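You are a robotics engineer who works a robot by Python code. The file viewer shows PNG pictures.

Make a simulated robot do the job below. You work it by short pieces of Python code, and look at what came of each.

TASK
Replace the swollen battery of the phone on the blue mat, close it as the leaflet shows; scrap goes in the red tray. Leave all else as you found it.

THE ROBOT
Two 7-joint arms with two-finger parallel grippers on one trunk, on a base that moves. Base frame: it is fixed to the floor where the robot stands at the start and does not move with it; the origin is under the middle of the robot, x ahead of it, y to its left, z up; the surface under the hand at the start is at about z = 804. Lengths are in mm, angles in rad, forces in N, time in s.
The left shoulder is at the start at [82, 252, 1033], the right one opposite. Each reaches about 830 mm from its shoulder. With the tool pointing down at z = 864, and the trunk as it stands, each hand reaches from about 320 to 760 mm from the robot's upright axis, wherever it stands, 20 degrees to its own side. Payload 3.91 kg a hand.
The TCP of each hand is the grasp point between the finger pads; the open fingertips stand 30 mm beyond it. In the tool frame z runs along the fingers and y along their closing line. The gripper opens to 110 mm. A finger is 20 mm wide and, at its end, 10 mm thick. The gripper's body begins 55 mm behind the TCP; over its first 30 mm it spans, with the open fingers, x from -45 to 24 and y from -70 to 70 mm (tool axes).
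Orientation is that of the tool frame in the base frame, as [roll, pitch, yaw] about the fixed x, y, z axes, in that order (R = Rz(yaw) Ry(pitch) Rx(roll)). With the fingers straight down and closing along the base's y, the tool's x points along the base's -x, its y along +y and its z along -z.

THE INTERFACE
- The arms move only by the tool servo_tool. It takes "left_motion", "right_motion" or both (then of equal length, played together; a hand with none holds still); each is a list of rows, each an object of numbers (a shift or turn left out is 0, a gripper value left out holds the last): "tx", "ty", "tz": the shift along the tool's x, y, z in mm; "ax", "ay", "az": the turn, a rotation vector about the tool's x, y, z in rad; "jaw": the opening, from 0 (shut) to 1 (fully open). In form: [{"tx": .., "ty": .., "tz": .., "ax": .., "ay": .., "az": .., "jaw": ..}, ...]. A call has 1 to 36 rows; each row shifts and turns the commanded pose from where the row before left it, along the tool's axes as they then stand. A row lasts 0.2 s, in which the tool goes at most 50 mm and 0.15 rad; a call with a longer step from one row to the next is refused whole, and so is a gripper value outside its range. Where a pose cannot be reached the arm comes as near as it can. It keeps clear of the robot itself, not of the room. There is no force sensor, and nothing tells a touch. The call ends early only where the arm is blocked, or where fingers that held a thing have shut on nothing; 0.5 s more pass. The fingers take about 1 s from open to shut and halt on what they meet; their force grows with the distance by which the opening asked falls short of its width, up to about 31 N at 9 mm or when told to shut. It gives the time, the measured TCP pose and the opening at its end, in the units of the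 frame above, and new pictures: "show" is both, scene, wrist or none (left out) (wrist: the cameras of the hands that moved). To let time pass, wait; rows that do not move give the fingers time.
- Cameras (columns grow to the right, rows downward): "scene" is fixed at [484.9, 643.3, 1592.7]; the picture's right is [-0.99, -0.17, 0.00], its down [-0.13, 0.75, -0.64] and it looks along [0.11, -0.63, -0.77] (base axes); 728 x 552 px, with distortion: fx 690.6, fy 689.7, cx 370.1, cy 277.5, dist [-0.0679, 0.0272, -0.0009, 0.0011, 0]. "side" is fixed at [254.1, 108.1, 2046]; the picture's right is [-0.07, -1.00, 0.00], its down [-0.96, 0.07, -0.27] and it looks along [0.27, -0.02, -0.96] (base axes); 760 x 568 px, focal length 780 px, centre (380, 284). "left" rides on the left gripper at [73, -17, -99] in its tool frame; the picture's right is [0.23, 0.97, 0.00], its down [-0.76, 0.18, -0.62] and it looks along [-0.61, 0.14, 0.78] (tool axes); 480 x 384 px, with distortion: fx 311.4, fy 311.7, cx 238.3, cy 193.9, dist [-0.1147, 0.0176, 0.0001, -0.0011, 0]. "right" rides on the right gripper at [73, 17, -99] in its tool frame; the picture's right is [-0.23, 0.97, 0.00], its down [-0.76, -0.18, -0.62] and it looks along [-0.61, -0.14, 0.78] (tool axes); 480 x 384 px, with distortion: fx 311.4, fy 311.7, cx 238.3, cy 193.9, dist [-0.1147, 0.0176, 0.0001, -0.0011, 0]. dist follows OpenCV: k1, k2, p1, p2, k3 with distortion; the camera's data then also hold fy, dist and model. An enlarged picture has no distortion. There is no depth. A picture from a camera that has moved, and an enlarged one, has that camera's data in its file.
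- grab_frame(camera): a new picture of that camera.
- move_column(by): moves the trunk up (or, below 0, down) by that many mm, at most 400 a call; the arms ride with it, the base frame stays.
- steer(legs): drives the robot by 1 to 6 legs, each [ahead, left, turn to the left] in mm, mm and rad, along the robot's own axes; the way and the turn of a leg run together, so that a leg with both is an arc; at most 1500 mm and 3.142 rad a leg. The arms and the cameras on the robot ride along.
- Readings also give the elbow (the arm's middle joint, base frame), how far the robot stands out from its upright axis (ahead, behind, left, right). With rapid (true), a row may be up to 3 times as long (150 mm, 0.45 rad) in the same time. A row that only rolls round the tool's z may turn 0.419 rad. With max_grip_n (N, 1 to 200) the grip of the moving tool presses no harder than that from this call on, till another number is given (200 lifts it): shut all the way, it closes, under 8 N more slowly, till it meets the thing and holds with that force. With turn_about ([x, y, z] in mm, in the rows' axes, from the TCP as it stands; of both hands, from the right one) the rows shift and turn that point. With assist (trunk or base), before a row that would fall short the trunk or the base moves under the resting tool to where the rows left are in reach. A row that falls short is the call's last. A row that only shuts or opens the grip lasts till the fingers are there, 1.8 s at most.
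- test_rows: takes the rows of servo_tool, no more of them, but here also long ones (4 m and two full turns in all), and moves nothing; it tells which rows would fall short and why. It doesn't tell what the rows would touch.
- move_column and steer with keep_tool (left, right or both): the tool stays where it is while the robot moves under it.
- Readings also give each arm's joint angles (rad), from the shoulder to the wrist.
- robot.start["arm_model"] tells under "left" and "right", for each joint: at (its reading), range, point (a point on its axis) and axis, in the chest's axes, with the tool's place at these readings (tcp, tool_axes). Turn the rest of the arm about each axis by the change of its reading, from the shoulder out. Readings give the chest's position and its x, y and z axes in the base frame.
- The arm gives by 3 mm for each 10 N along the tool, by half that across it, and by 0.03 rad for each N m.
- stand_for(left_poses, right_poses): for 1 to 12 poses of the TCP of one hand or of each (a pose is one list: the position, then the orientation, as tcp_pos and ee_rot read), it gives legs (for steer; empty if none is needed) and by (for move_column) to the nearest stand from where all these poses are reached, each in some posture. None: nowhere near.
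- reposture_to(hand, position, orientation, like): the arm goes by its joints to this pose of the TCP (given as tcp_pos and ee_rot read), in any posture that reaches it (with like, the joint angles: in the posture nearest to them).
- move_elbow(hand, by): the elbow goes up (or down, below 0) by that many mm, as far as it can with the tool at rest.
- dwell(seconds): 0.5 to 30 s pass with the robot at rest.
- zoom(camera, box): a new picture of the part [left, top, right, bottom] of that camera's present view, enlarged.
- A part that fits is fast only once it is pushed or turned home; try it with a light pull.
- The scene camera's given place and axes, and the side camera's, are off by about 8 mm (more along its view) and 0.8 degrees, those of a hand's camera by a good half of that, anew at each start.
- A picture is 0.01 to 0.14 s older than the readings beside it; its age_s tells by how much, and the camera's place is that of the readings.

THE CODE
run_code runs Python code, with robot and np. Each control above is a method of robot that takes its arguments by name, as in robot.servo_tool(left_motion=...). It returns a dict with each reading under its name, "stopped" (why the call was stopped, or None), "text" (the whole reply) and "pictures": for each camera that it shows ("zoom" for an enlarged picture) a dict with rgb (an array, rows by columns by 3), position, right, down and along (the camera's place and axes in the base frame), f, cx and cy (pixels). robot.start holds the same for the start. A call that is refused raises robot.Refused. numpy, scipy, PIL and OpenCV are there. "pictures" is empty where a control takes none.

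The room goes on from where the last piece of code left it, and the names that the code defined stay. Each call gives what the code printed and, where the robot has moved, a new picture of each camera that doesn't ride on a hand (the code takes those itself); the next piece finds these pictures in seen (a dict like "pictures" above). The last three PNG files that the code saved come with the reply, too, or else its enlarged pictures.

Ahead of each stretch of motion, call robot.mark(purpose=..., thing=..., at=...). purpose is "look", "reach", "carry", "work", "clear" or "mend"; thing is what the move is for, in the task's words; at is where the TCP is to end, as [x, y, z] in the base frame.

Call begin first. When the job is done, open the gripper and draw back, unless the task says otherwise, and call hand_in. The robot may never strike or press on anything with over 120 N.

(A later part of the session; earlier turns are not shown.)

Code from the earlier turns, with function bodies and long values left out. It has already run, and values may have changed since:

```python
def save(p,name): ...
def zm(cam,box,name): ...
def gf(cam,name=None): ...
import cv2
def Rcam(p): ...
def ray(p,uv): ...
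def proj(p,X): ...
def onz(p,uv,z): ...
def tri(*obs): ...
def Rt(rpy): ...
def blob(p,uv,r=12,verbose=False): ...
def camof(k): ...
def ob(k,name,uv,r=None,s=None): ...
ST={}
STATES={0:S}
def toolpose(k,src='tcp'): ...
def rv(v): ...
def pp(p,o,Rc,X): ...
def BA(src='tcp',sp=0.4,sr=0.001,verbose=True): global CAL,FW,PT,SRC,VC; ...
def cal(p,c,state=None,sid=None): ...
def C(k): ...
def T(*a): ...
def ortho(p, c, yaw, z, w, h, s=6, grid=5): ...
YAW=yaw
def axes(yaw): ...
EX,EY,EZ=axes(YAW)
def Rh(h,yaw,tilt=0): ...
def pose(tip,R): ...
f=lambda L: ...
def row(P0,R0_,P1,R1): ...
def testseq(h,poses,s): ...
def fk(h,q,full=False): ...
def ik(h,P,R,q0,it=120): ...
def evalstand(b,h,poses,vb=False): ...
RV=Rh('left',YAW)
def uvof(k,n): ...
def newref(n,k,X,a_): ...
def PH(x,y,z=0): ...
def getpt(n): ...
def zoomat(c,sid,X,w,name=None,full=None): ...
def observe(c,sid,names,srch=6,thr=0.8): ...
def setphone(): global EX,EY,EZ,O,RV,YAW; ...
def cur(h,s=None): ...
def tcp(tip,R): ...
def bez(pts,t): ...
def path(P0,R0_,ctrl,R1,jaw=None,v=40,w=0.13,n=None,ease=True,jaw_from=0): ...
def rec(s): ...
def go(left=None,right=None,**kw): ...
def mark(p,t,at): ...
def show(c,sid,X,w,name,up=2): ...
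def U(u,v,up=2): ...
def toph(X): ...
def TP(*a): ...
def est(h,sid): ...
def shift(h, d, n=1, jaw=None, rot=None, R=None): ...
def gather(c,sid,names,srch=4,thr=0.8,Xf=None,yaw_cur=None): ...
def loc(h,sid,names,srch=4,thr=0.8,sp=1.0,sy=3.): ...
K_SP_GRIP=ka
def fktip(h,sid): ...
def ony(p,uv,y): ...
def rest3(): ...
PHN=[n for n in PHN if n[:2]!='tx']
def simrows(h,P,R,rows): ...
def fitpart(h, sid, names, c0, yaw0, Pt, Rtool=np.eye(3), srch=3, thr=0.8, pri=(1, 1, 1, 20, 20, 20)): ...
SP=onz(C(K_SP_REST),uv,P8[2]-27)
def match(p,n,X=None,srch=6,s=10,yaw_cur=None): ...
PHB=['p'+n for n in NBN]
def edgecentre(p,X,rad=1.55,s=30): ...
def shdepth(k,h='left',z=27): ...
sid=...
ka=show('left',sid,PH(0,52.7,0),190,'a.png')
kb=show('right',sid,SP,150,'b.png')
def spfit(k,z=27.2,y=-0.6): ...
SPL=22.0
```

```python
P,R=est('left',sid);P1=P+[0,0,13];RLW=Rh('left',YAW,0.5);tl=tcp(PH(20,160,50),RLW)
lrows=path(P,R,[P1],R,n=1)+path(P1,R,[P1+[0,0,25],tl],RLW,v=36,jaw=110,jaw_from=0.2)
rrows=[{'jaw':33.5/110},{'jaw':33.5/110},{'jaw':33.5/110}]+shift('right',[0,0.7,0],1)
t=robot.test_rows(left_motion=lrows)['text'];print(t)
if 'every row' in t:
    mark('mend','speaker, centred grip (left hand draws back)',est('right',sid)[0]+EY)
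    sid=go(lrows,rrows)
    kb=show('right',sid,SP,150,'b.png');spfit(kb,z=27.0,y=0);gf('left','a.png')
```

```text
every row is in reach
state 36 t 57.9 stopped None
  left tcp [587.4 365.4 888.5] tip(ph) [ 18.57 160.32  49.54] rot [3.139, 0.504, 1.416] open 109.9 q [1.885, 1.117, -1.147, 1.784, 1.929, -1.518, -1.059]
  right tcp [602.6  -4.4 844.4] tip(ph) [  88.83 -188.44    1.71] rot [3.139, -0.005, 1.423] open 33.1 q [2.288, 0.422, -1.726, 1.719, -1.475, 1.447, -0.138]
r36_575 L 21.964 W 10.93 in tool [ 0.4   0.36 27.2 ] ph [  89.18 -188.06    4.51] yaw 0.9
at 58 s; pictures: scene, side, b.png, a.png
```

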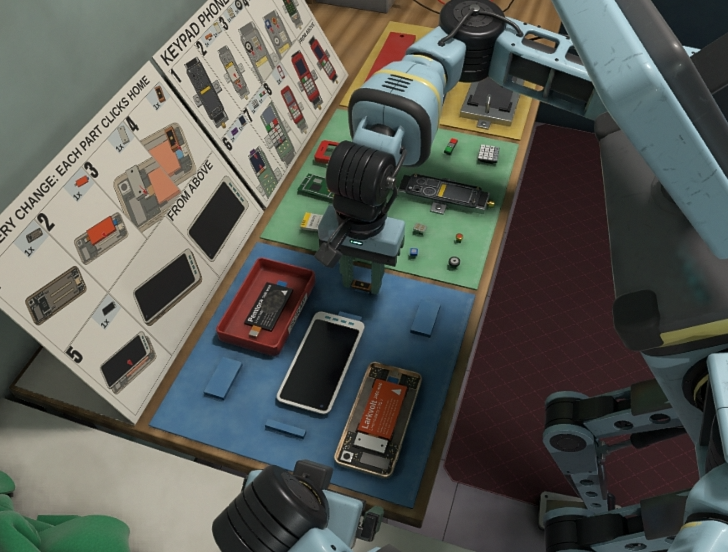

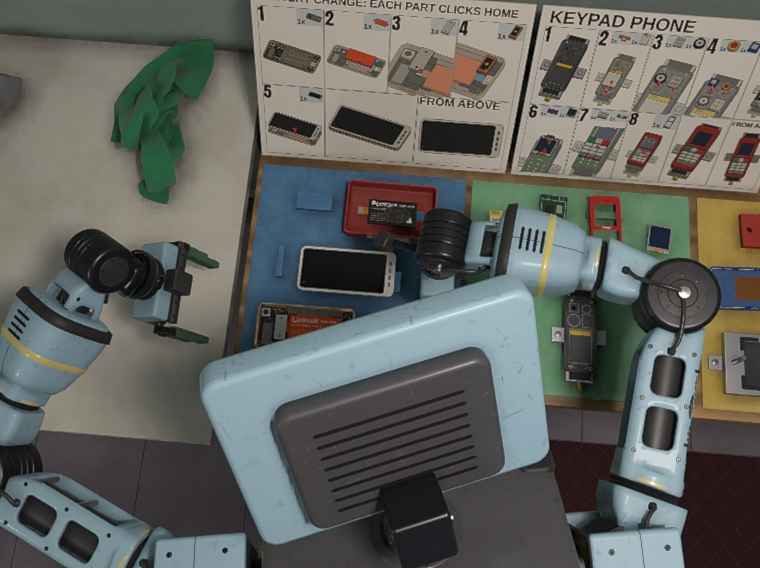

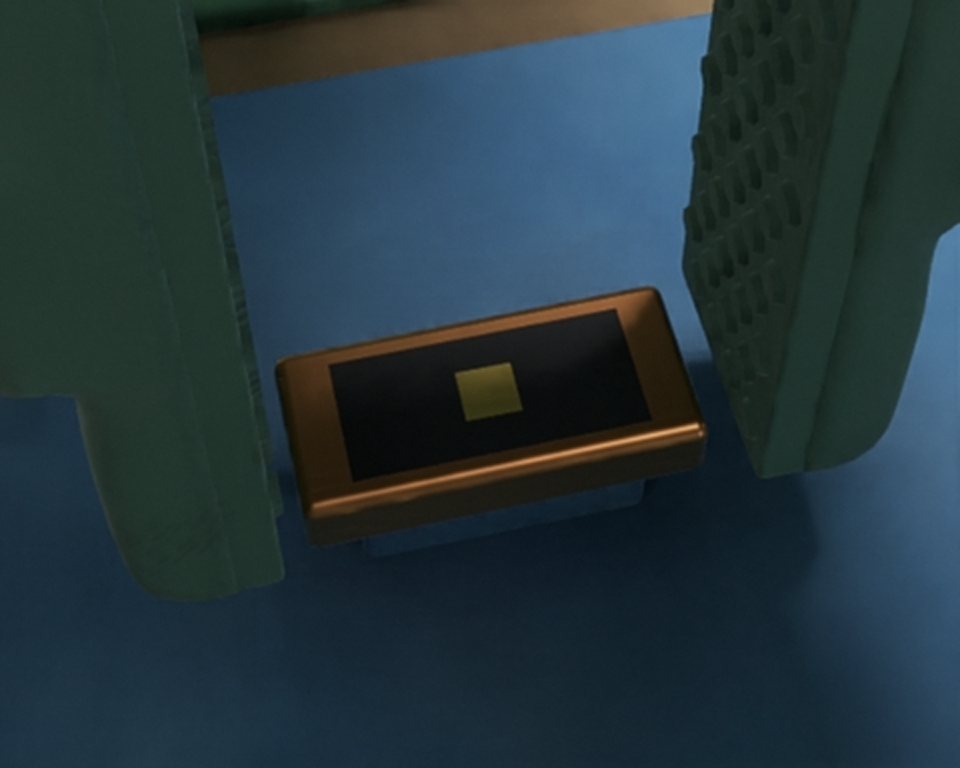

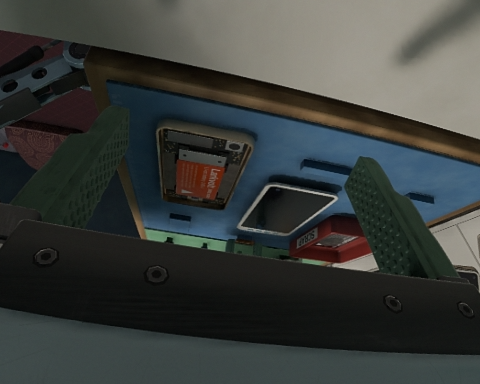

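```python
def spfit(k,z=27.2,y=0.):
    P,R=est('right',ST[k]);p=C(k);X=P+R@[y,0,z];s=20
    im=ortho(p,X,YAW,X[2],16,30,s).astype(np.float32);g=cv2.GaussianBlur(im[...,0]-im[...,2],(0,0),1)
    def edge(prof,i0,sg,w=30):
        d=sg*np.gradient(prof);i0=int(i0);lo=max(i0-w,0);i=lo+np.argmax(d[lo:i0+w]);w=np.clip(d[i-5:i+6],0,None);return (w*np.arange(i-5,i+6)).sum()/w.sum()
    t=edge(g[:,110:210].mean(1),80,-1);b=edge(g[:,110:210].mean(1),520,1)
    r1=edge(g[120:220].mean(0),260,1);l1=edge(g[120:220].mean(0),r1-200,-1,7);r2=edge(g[380:480].mean(0),260,1);l2=edge(g[380:480].mean(0),r2-200,-1,7)
    L=(b-t)/s;m=X-((l1+r1+l2+r2)/4-160)/s*EY-((t+b)/2-300)/s*EX
    c=p['position']+(m-p['position'])*SPL/L
    print(k,'L',round(L,3),'W',round((r1+r2-l1-l2)/2/s,2),'in tool',R.T@(c-P),'ph',toph(c),'yaw',round(((l2+r2)-(l1+r1))/2/260*1000,1));return c
spfit(K_SP_GRIP,27,-0.6);c=spfit(kb)
PHA=PHN+PHB+['shA','shB']
out=gather('scene',sid,PHA);dph=np.mean([o[4] for o in out if o[1] in('bF','bN')],0);print(dph)
P,R=est('right',sid);P=P+(SP-c)*[1,1,0]
mark('reach','speaker',P)
sid=go(None,[{'jaw':0.}],max_grip_n=22)
kb=show('right',sid,SP,150,'b.png');c=spfit(kb);it=R.T@(c-est('right',sid)[0])
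if 27.5<STATES[sid]['right_opening']<30 and abs(it[0])<0.6:
    tg=tcp(PH(dph[0],-52.6+dph[1],5.5),RV);P1=P+[0,0,10]
    rows=path(P,R,[P1],R,n=1)+path(P1,R,[P1+[0,0,12],tg+[0,0,22],tg],RV,v=30)
    mark('carry','speaker, into the phone',tcp(PH(0,-52.6,-2.7),RV))
    sid=go(None,rows)
    loc('right',sid,PHA);ka=show('right',sid,PH(0,-52.7,0),150,'a.png');spfit(ka)
```

```text
r5_95 L 21.992 W 9.98 in tool [-0.56  0.04 27.04] ph [ -0.02 -52.64   0.11] yaw -1.7
r36_575 L 22.007 W 10.04 in tool [-0.05  0.36 27.16] ph [  89.18 -188.51    4.55] yaw 0.2
scene 36 bF(0.95 -0.43 -0.26) bN(0.96 -0.44 -0.26) scrN(0.92 -0.45 -0.36) scrF(0.86 -0.40 -0.38) tF(0.89 -0.47 -0.22) tN(0.96 -0.48 -0.25) tM(0.92 -0.49 -0.31) lens(1.00 -0.47 -0.27) pnx1(0.97 -0.55 -0.13) pnx2(0.98 -0.46 -0.15) pnx3(0.91 -0.56 -0.14) pntA(1.00 -0.34 -0.28) pntB(1.00 -0.21 -0.07) shA(0.99 -0.45 -0.33) shB(0.97 -0.44 -0.32)
[-0.44 -0.26]
state 37 t 58.4 stopped None
  left tcp [587.2 365.5 888.6] tip(ph) [ 18.38 160.54  49.55] rot [3.139, 0.498, 1.417] open 109.9 q [1.887, 1.117, -1.147, 1.785, 1.925, -1.52, -1.058]
  right tcp [602.6  -4.3 844.3] tip(ph) [  88.87 -188.34    1.61] rot [3.137, -0.005, 1.423] open 28.9 q [2.286, 0.422, -1.726, 1.719, -1.475, 1.445, -0.138]
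r37_591 L 22.053 W 10.04 in tool [ 0.23  0.02 26.91] ph [  88.88 -188.13    4.7 ] yaw -0.1
state 38 t 60.7 stopped None
  left tcp [587.4 365.4 888.5] tip(ph) [ 18.59 160.48  49.45] rot [3.139, 0.498, 1.417] open 109.9 q [1.885, 1.117, -1.148, 1.784, 1.925, -1.518, -1.058]
  right tcp [534.3 143.3 849.9] tip(ph) [ -1.01 -52.7    7.21] rot [-3.135, -0.001, 1.424] open 29.2 q [2.29, 0.03, -1.693, 1.611, -1.443, 1.445, 0.143]
right 38 pnx2(0.96 -1.06 -1.33) pntA(0.99 -1.10 -1.45) pntB(1.00 -1.08 -1.32)
   right tip [  0.04 -51.4    7.07] rot(mrad) [1.03 6.57 2.81] corr [ 1.24  1.13 -0.14  0.03 -0.03 -0.09] sd [0.08 0.11 0.28 0.8  0.8  2.05] maxres 1.74
r38_597 L 22.063 W 10.05 in tool [ 0.26  0.03 26.85] ph [  0.1  -51.14  10.22] yaw 10.1
at 61 s; pictures: scene, side, b.png, a.png
```

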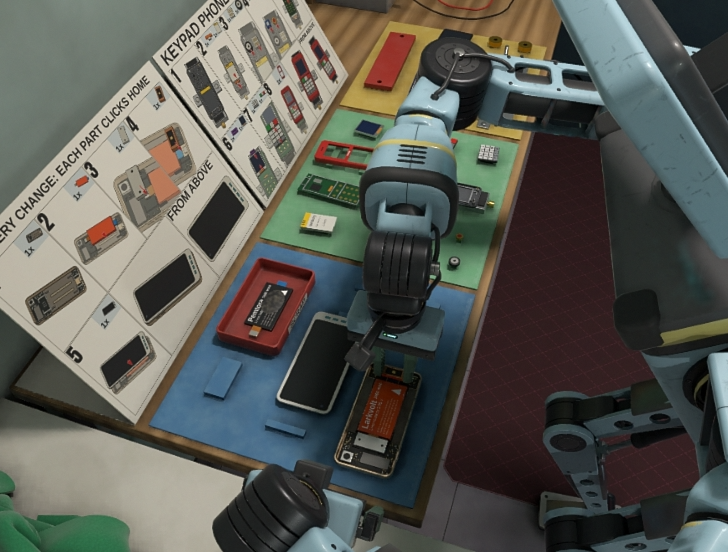

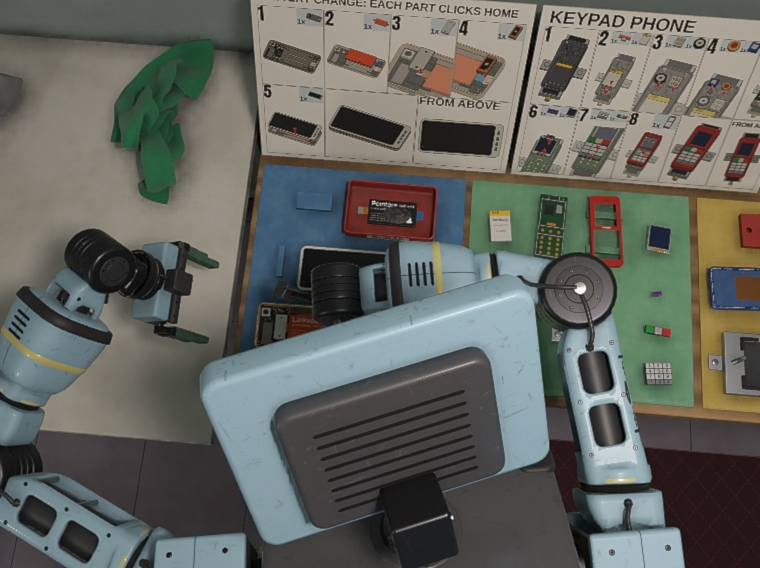

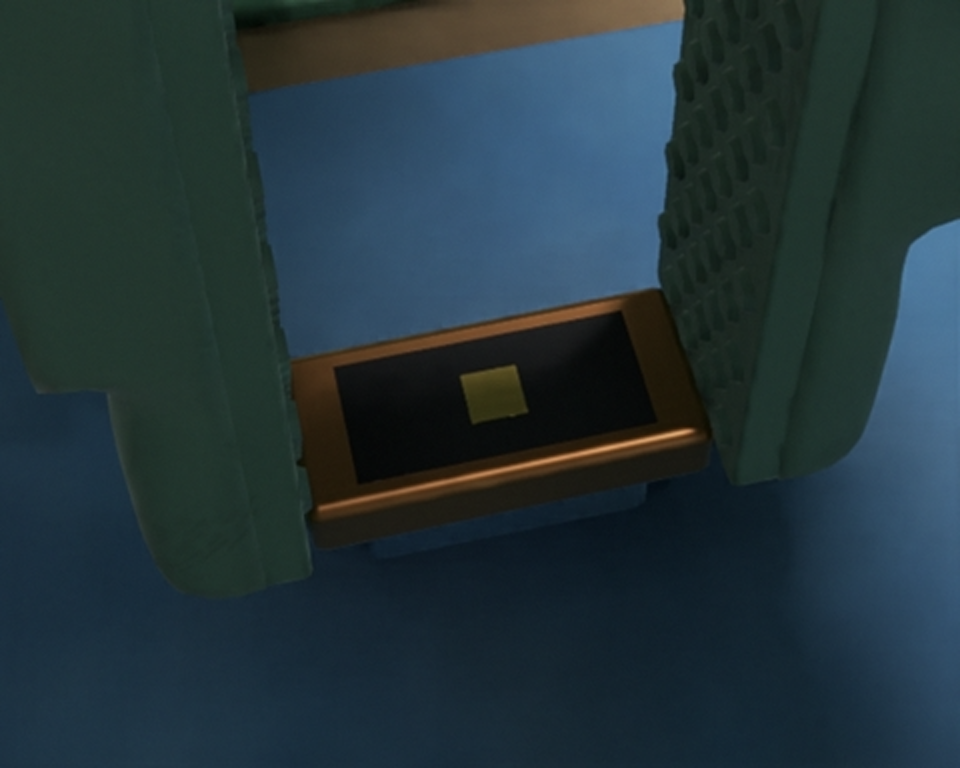

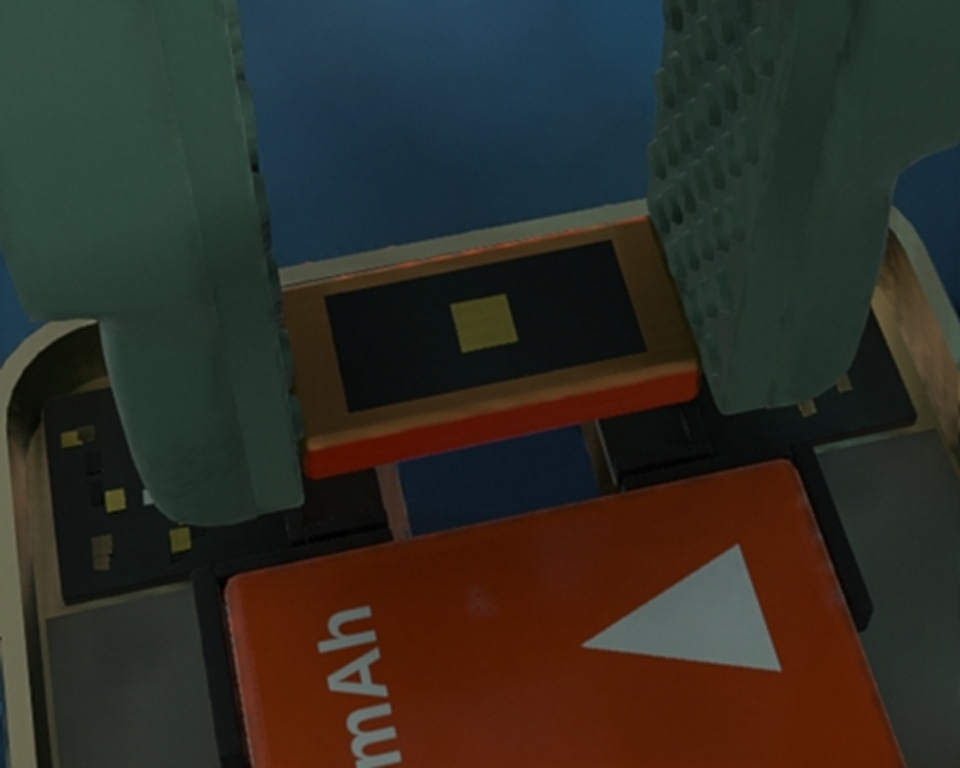

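```python
def spcheck(sid):
    loc('right',sid,PHA);ka=show('right',sid,PH(0,-52.7,0),150,'a.png');c=spfit(ka,z=26.9,y=0.2)
    loc('left',sid,['shA','shB','lens','pnx1','pnx2','pntA','bF','bN'],srch=6,thr=0.75)
    o1=gather('left',sid,['spk'],Xf=lambda n:c,srch=4,thr=0.7);o2=gather('right',sid,['spk'],Xf=lambda n:c,srch=3,thr=0.7)
    if o1 and o2:
        X,e=tri(*[(C(o[0][0]),o[0][2]) for o in(o1,o2)]);print('spk stereo',toph(X),e)
    show('left',sid,PH(0,-50,0),90,'b.png')
sid=go(None,shift('right',[-0.1,-1.3,-3],1)+shift('right',[0,0,-3],2))
spcheck(sid)
```

```text
state 39 t 61.6 stopped None
  left tcp [587.4 365.5 888.5] tip(ph) [ 18.57 160.57  49.45] rot [3.139, 0.498, 1.417] open 109.9 q [1.885, 1.117, -1.148, 1.784, 1.925, -1.518, -1.058]
  right tcp [535.  143.5 841.9] tip(ph) [ -0.35 -52.4   -0.79] rot [-3.135, -0.001, 1.424] open 29.2 q [2.279, 0.031, -1.703, 1.614, -1.454, 1.436, 0.145]
right 39 pnx2(0.96 0.13 0.97) pntA(0.99 0.28 0.83) pntB(1.00 0.50 0.92)
   right tip [ -0.46 -52.83   0.41] rot(mrad) [1.05 6.62 3.26] corr [-0.18 -0.41  1.2   0.06  0.02  0.36] sd [0.09 0.13 0.33 0.8  0.8  2.08] maxres 1.76
r39_603 L 22.013 W 10.02 in tool [ 0.26  0.06 26.83] ph [ -0.39 -52.57   3.58] yaw 9.3
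left 39 shA(0.98 -1.03 1.67) shB(0.97 -0.87 1.68) lens(0.99 -1.06 1.46) pnx1(0.96 -1.13 2.21) pnx2(0.84 -1.22 2.52) pntA(0.99 -1.11 2.11)
   left tip [ 19.34 160.33  50.19] rot(mrad) [-498.48   -2.09   -1.65] corr [ 0.69 -0.34  0.73 -0.49 -0.06  1.79] sd [0.14 0.4  0.28 0.73 0.77 0.91] maxres 1.74
left 39 spk(0.99 -0.12 1.74)
right 39 spk(0.99 -0.02 -0.08)
spk stereo [ -0.52 -53.19   2.71] [0.02 0.02]
at 62 s; pictures: scene, side, a.png, b.png
```

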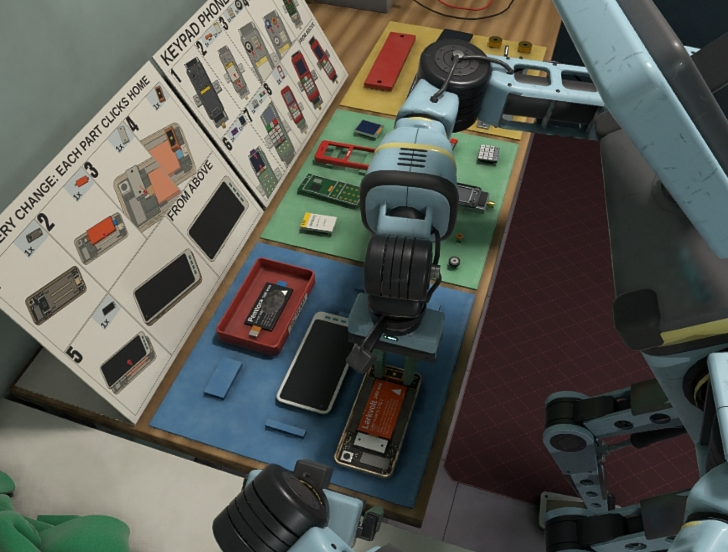

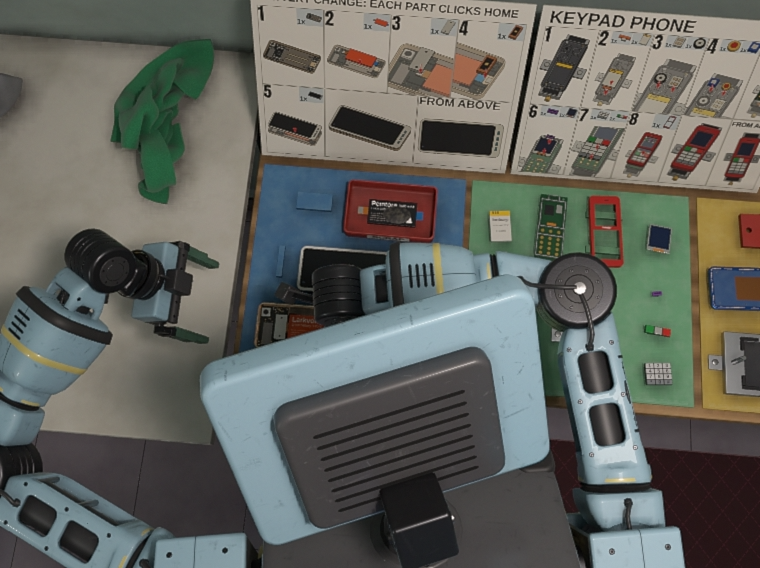

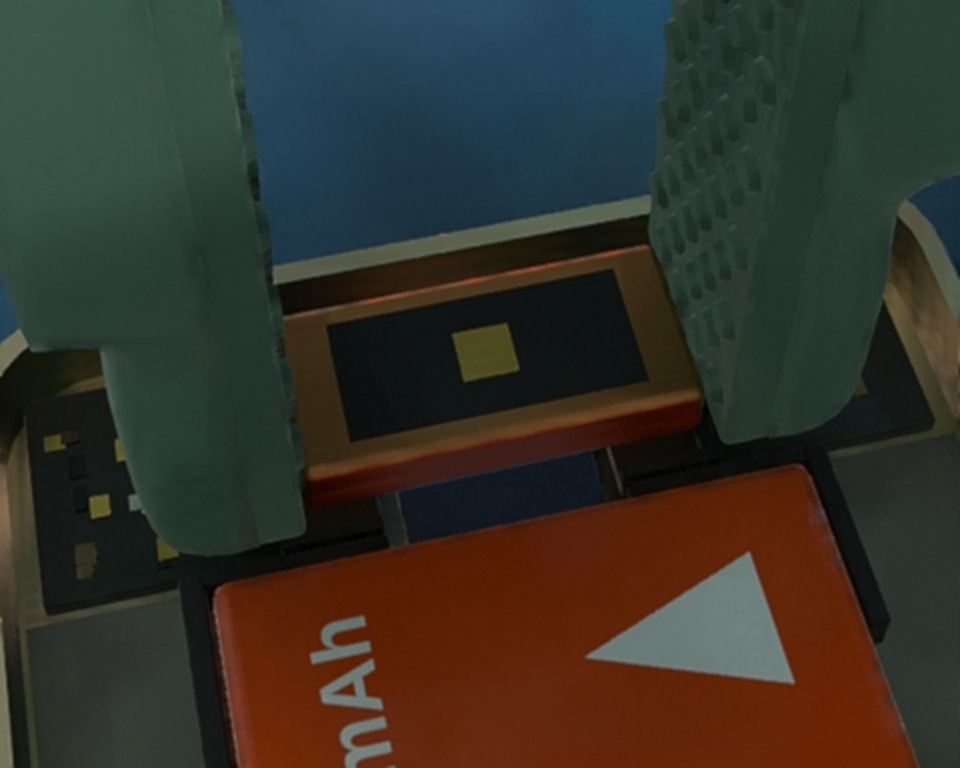

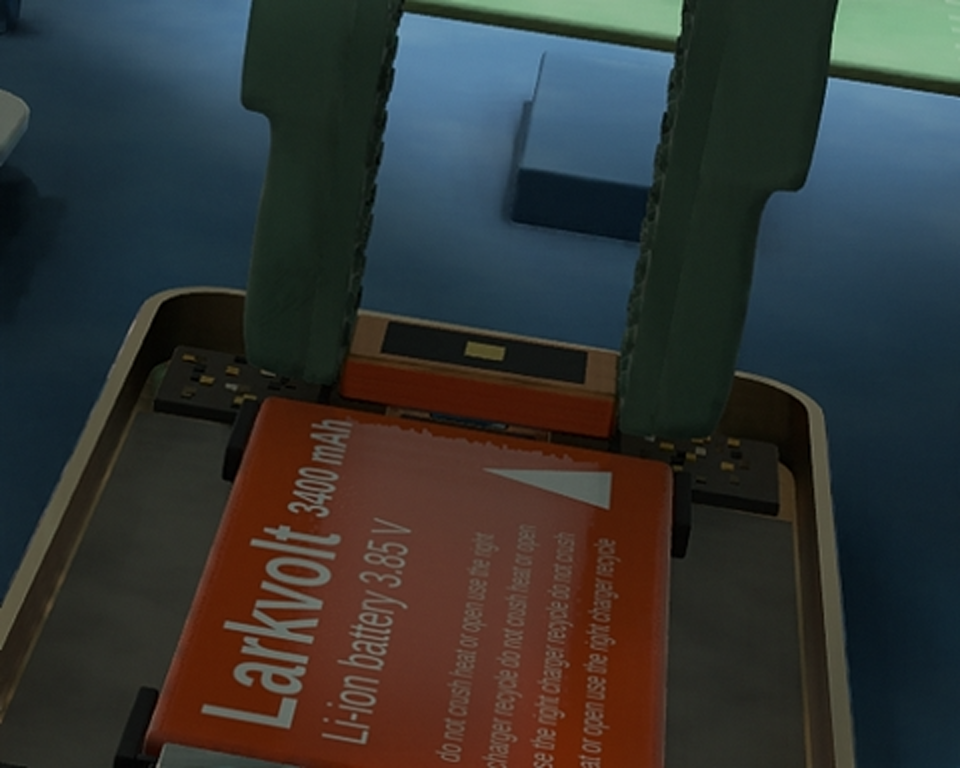

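```python
sid=go(None,shift('right',[0.45,0.45,-0.3],1)+shift('right',[0,0,-2.3],2))
spcheck(sid)
```

```text
state 40 t 62.4 stopped None
  left tcp [587.3 365.5 888.6] tip(ph) [ 18.48 160.56  49.55] rot [3.139, 0.498, 1.417] open 109.9 q [1.885, 1.117, -1.148, 1.784, 1.925, -1.518, -1.058]
  right tcp [533.5 142.3 839.9] tip(ph) [ -1.65 -53.81  -2.79] rot [-3.135, -0.001, 1.424] open 29.2 q [2.276, 0.031, -1.705, 1.614, -1.456, 1.435, 0.145]
right 40 pnx2(0.96 -1.15 -0.29) pntA(0.99 -0.95 -0.44) pntB(1.00 -0.69 -0.37)
   right tip [ -0.5  -52.85  -1.32] rot(mrad) [1.08 6.6  3.16] corr [ 1.28  0.77  1.47  0.09 -0.    0.25] sd [0.1  0.14 0.35 0.8  0.8  2.08] maxres 1.65
r40_620 L 22.039 W 10.02 in tool [ 0.35  0.06 26.69] ph [ -0.41 -52.51   1.99] yaw 9.2
left 40 shA(0.98 -1.11 1.49) shB(0.97 -0.97 1.50) lens(0.99 -1.10 1.32) pnx1(0.97 -1.20 2.00) pnx2(0.80 -1.32 2.28) pntA(0.99 -1.17 1.84)
   left tip [ 19.31 160.24  50.16] rot(mrad) [-498.46   -2.13   -1.56] corr [ 0.75 -0.42  0.6  -0.48 -0.08  1.89] sd [0.14 0.4  0.27 0.72 0.78 0.91] maxres 1.66
left 40 spk(0.99 -0.07 1.53)
right 40 spk(0.99 -0.00 -0.09)
spk stereo [ -0.51 -53.07   1.21] [0.02 0.02]
at 62 s; pictures: scene, side, a.png, b.png
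```

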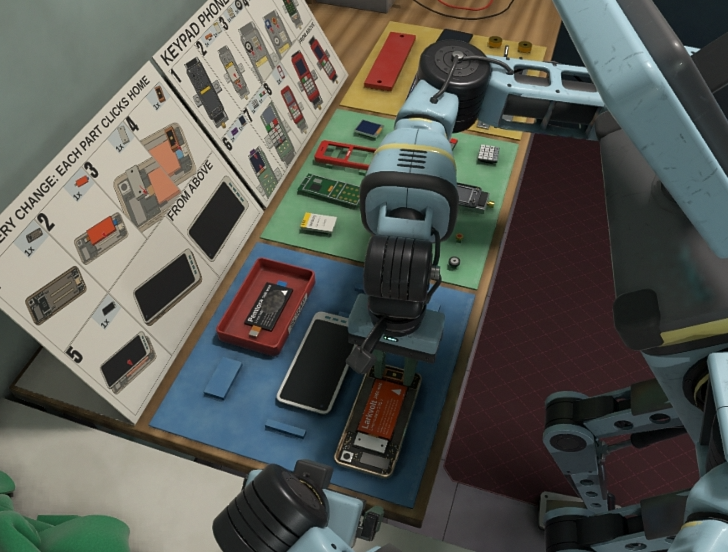

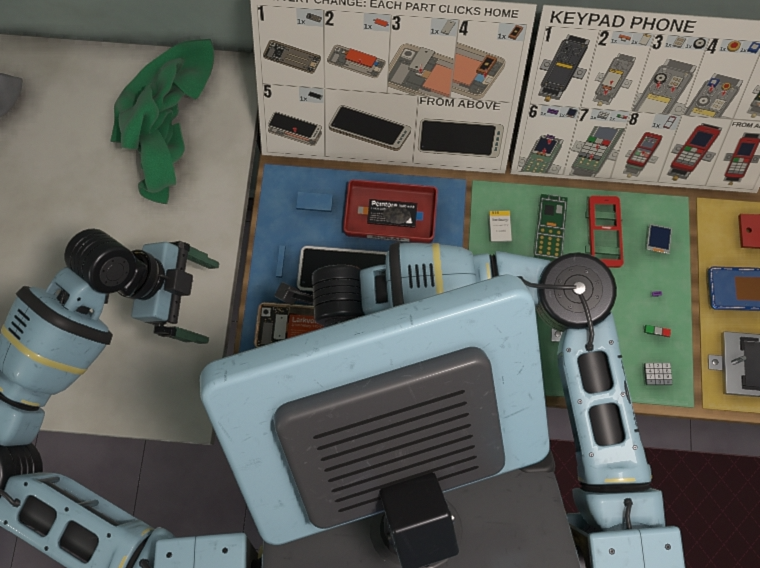

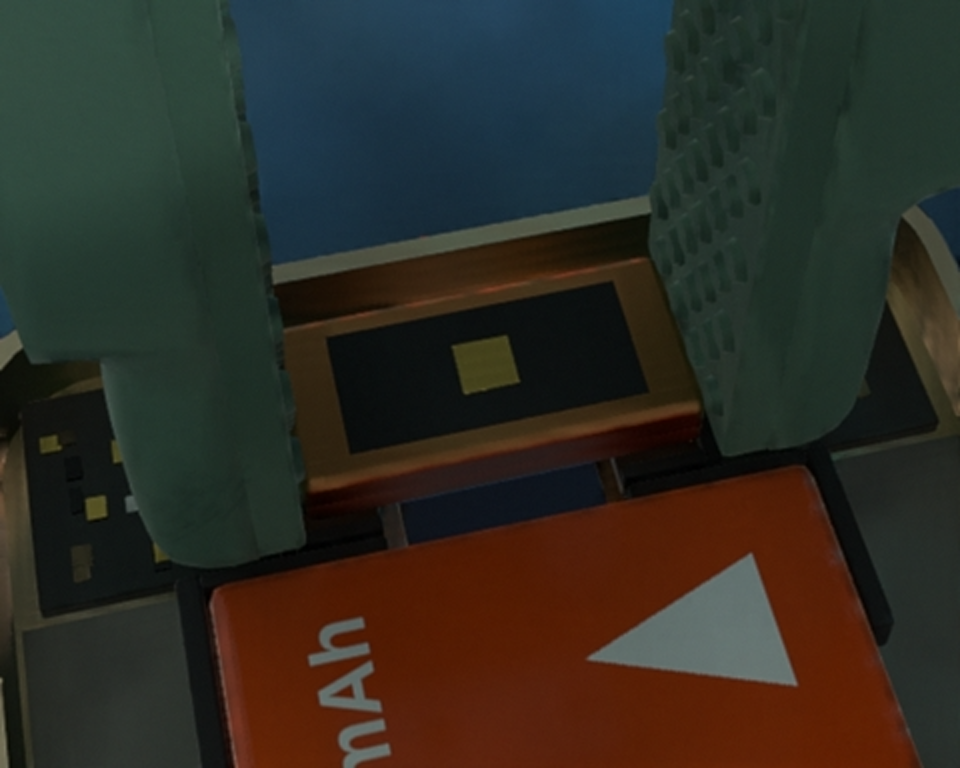

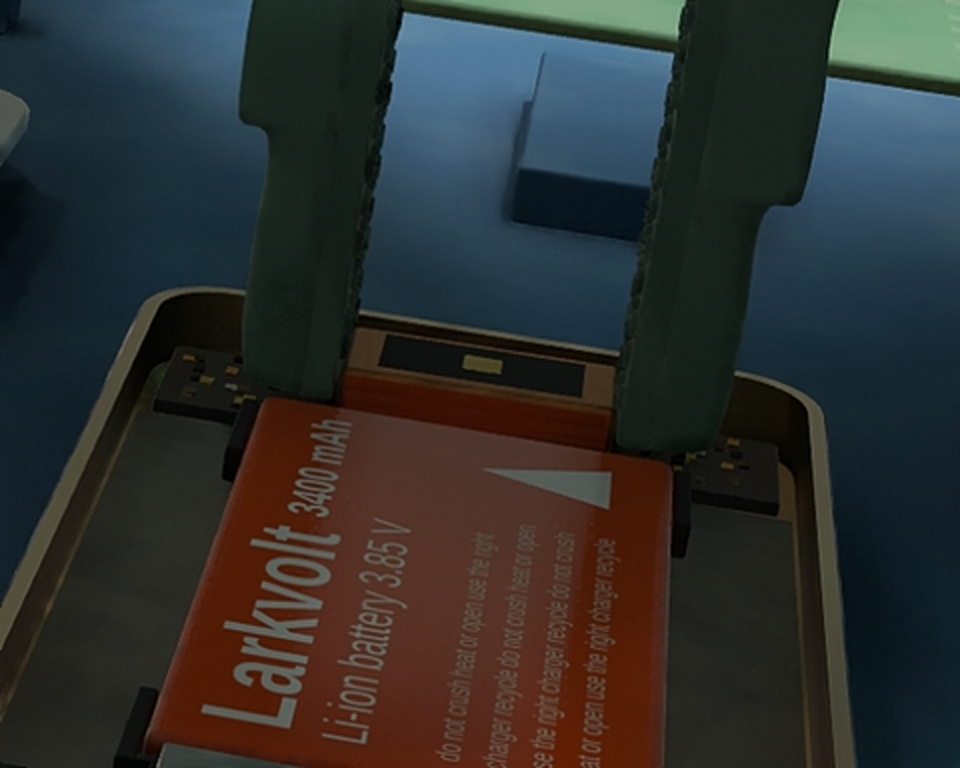

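```python
mark('work','speaker, pressed home',tcp(PH(0,-52.9,-3),RV))
sid=go(None,shift('right',[0.7,0.5,-0.2],2))
spcheck(sid)
```

```text
state 41 t 62.9 stopped None
  left tcp [587.3 365.4 888.5] tip(ph) [ 18.49 160.46  49.45] rot [3.139, 0.498, 1.417] open 109.9 q [1.885, 1.117, -1.148, 1.784, 1.925, -1.518, -1.058]
  right tcp [536.  143.6 838.9] tip(ph) [  0.69 -52.15  -3.79] rot [-3.137, -0.001, 1.424] open 29.2 q [2.276, 0.031, -1.707, 1.611, -1.457, 1.433, 0.143]
right 41 pnx2(0.96 0.62 1.32) pntA(0.99 0.88 1.18) pntB(1.00 1.16 1.22)
   right tip [  0.09 -52.62  -1.9 ] rot(mrad) [1.06 4.62 3.22] corr [-0.65 -0.38  1.89  0.07  0.02  0.31] sd [0.09 0.13 0.34 0.8  0.8  2.07] maxres 1.47
r41_637 L 22.012 W 10.03 in tool [ 0.25  0.05 26.83] ph [  0.16 -52.37   1.26] yaw 8.8
left 41 shA(0.98 -0.93 1.80) shB(0.97 -0.72 1.80) lens(0.99 -0.93 1.64) pnx1(0.96 -0.99 2.35) pnx2(0.79 -1.09 2.70) pntA(0.99 -0.91 2.23)
   left tip [ 19.15 160.12  50.23] rot(mrad) [-498.43   -2.03   -2.01] corr [ 0.58 -0.42  0.77 -0.45 -0.09  1.43] sd [0.14 0.41 0.28 0.72 0.78 0.91] maxres 1.69
left 41 spk(0.99 -0.06 1.51)
right 41 spk(0.99 -0.02 -0.09)
spk stereo [  0.07 -52.92   0.49] [0.04 0.04]
at 63 s; pictures: scene, side, a.png, b.png
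```

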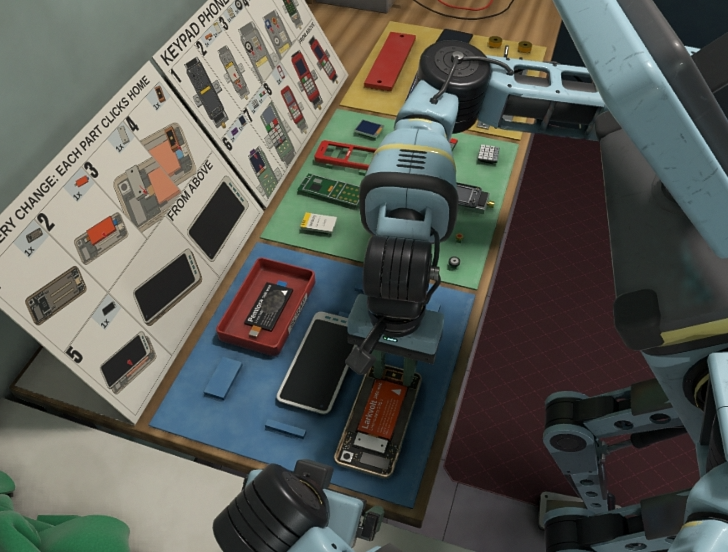

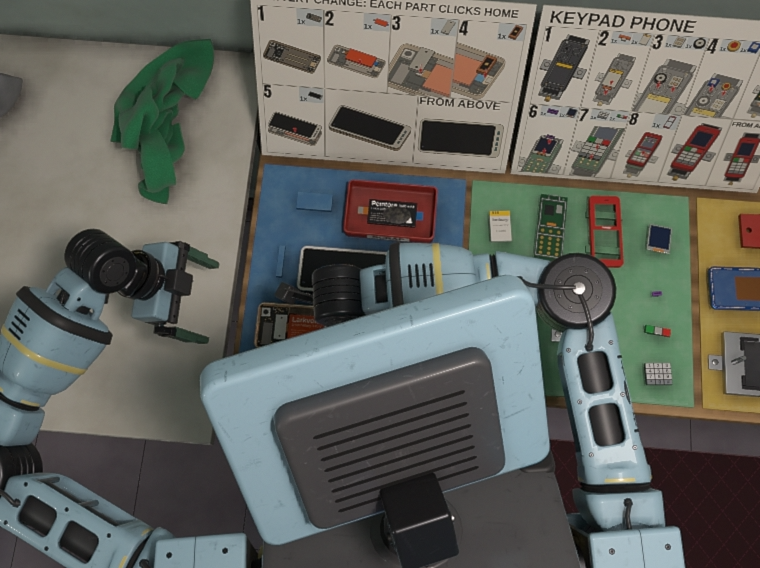

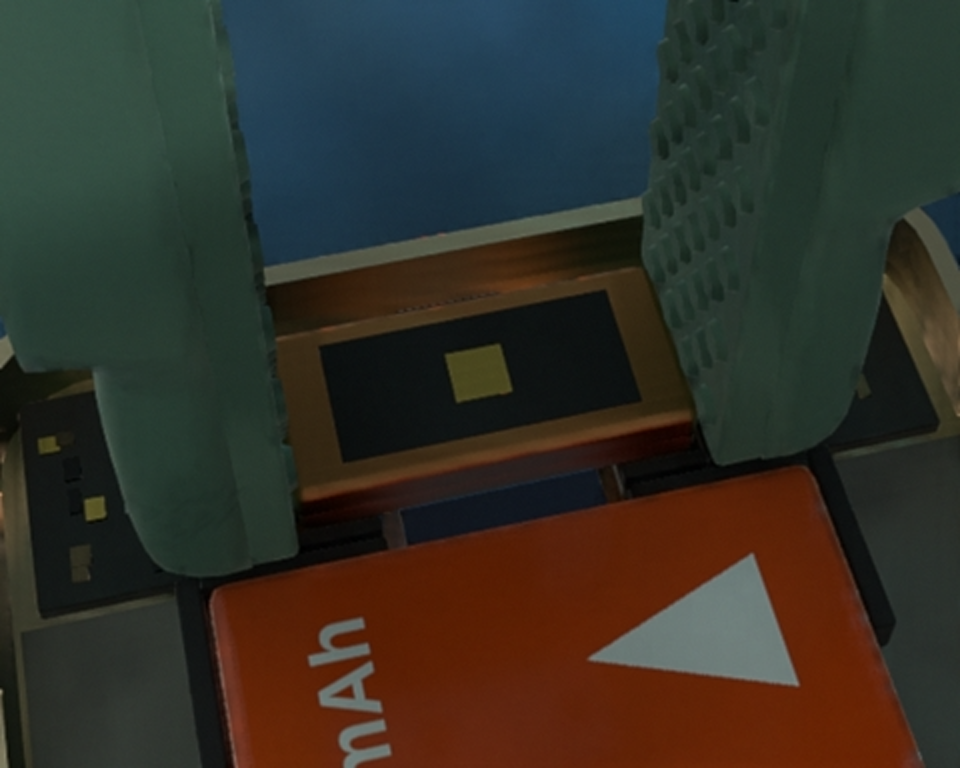

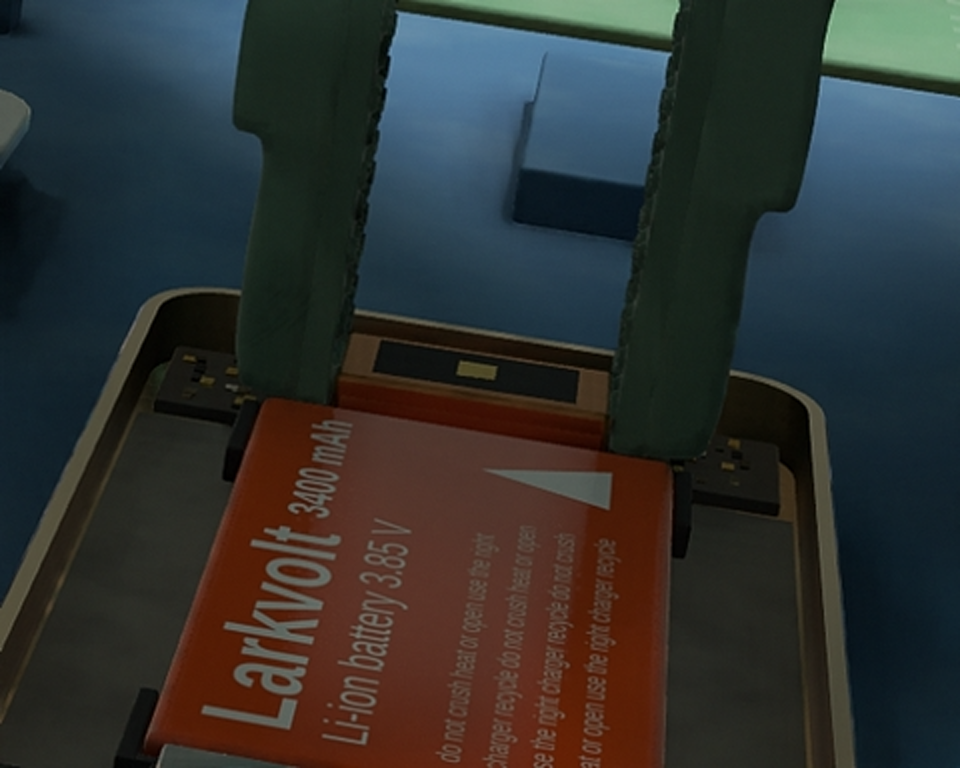

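```python
sid=go(None,shift('right',[0,0,-4.0],3)+[{'tx':0.}])
spcheck(sid);gather('scene',sid,['pnx2','pntA','pnx1','shA','lens'])
```

```text
state 42 t 63.8 stopped None
  left tcp [586.9 365.3 888.8] tip(ph) [ 18.11 160.3   49.75] rot [3.139, 0.498, 1.417] open 109.9 q [1.885, 1.117, -1.148, 1.784, 1.925, -1.518, -1.058]
  right tcp [535.9 143.5 838.8] tip(ph) [  0.72 -52.14  -3.89] rot [-3.141, -0.005, 1.423] open 29.2 q [2.274, 0.031, -1.707, 1.613, -1.461, 1.431, 0.143]
right 42 pnx2(0.96 0.67 1.26) pntA(0.99 0.87 1.15) pntB(1.00 1.11 1.23)
   right tip [  0.08 -52.76  -2.44] rot(mrad) [5.06 0.65 3.03] corr [-0.73 -0.52  1.45  0.07  0.04  1.13] sd [0.09 0.13 0.32 0.8  0.8  2.11] maxres 1.53
r42_654 L 22.029 W 9.98 in tool [ 0.31  0.05 26.74] ph [  0.13 -52.47   0.82] yaw 5.2
left 42 shA(0.98 -1.07 1.69) shB(0.98 -0.90 1.63) lens(0.99 -1.12 1.50) pnx1(0.96 -1.16 2.15) pnx2(0.80 -1.20 2.30) pntA(0.99 -1.07 2.07)
   left tip [ 18.99 159.96  50.46] rot(mrad) [-498.31   -1.92   -2.38] corr [ 0.8  -0.46  0.7  -0.32 -0.1   1.04] sd [0.14 0.4  0.27 0.7  0.78 0.91] maxres 1.6
left 42 spk(0.99 -0.07 1.48)
right 42 spk(0.99 -0.02 -0.10)
spk stereo [  0.05 -53.03   0.06] [0.03 0.03]
scene 42 pnx2(0.97 -0.32 -0.05) pntA(1.00 -0.17 -0.20) pnx1(0.98 -0.46 -0.03) shA(0.98 -0.37 -0.24) lens(0.99 -0.41 -0.17)
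at 64 s; pictures: scene, side, a.png, b.png
```

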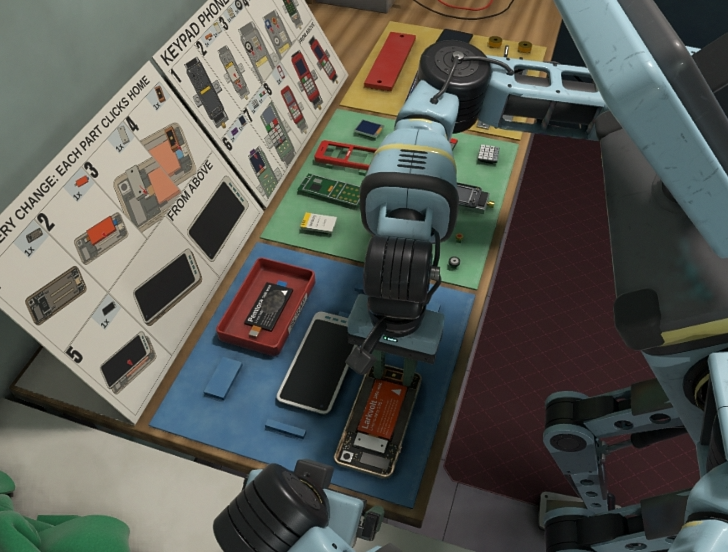

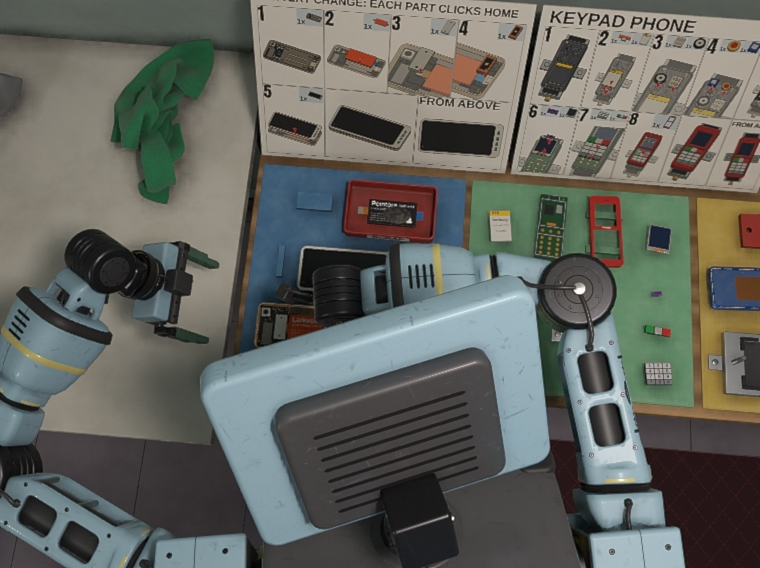

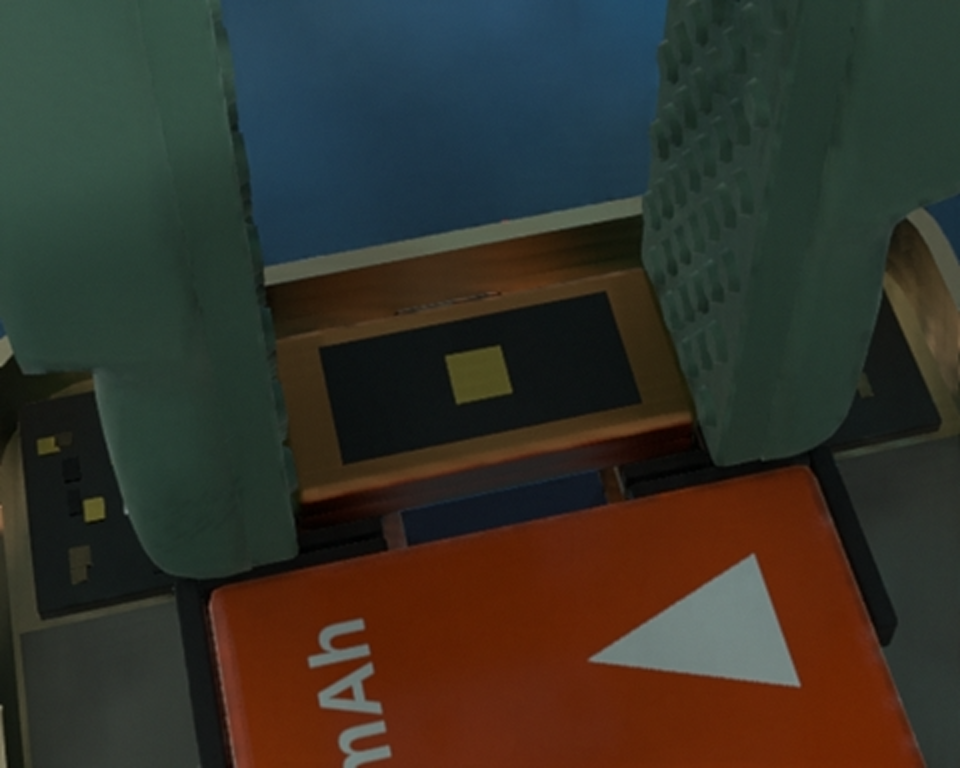

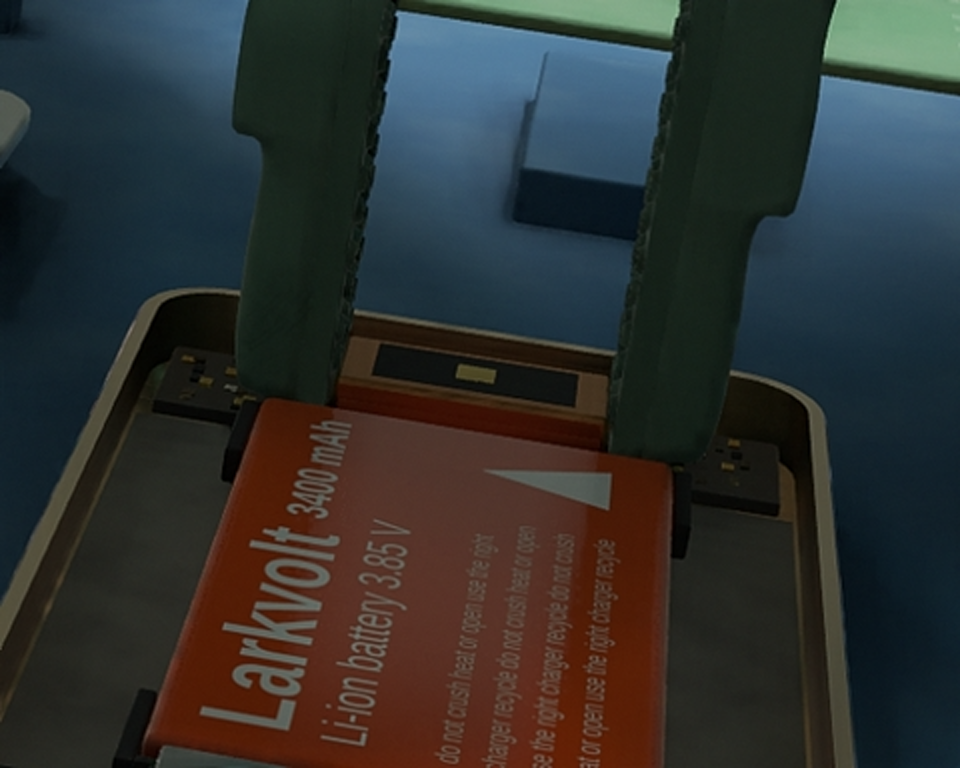

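```python
mark('work','speaker, light pull to check',tcp(PH(0,-52.9,-1.2),RV))
sid=go(None,shift('right',[0,0,4.0],1)+shift('right',[0,0,2.2],2))
spcheck(sid);gather('scene',sid,['pnx2','pntA','pnx1','shA','lens']);print(fktip('right',sid-1),fktip('right',sid))
```

```text
state 43 t 64.8 stopped None
  left tcp [587.4 365.6 888.5] tip(ph) [ 18.56 160.67  49.45] rot [3.139, 0.498, 1.417] open 109.9 q [1.885, 1.117, -1.148, 1.784, 1.925, -1.518, -1.058]
  right tcp [535.  144.6 840.9] tip(ph) [ -0.45 -51.37  -1.79] rot [-3.137, 0.001, 1.422] open 29.2 q [2.278, 0.028, -1.703, 1.606, -1.454, 1.44, 0.14]
right 43 pnx2(0.97 -0.49 1.30) pntA(0.99 -0.52 1.17) pntB(1.00 -0.49 1.34)
   right tip [  0.05 -52.68  -1.87] rot(mrad) [-1.01  4.6   1.46] corr [ 0.3  -1.37 -0.08 -0.    0.    0.56] sd [0.08 0.11 0.26 0.8  0.8  2.08] maxres 1.95
r43_676 L 22.01 W 10.04 in tool [ 0.25  0.05 26.84] ph [  0.12 -52.43   1.29] yaw 5.4
left 43 shA(0.98 -0.49 1.73) shB(0.97 -0.46 1.32) lens(0.98 -0.50 2.21) pnx1(0.96 -0.58 1.66) pnx2(0.82 -0.59 0.03) pntA(0.99 -0.60 -0.69)
   left tip [ 18.98 157.84  49.19] rot(mrad) [-494.77   -2.08   -2.42] corr [-0.04 -2.95 -0.22  3.15 -0.79  1.05] sd [0.15 0.54 0.38 1.46 0.92 1.04] maxres 4.26
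left 43 spk(0.99 -0.10 1.34)
right 43 spk(0.99 -0.03 -0.09)
spk stereo [  0.01 -52.94   0.58] [0.02 0.02]
scene 43 pnx2(0.97 0.29 -0.05) pntA(0.99 0.43 -0.26) pnx1(0.98 0.09 0.41) shA(0.98 0.17 0.37) lens(0.99 0.08 0.60)
[  0.04 -51.77  -4.53] [  0.46 -51.67  -1.89]
at 65 s; pictures: scene, side, a.png, b.png
```

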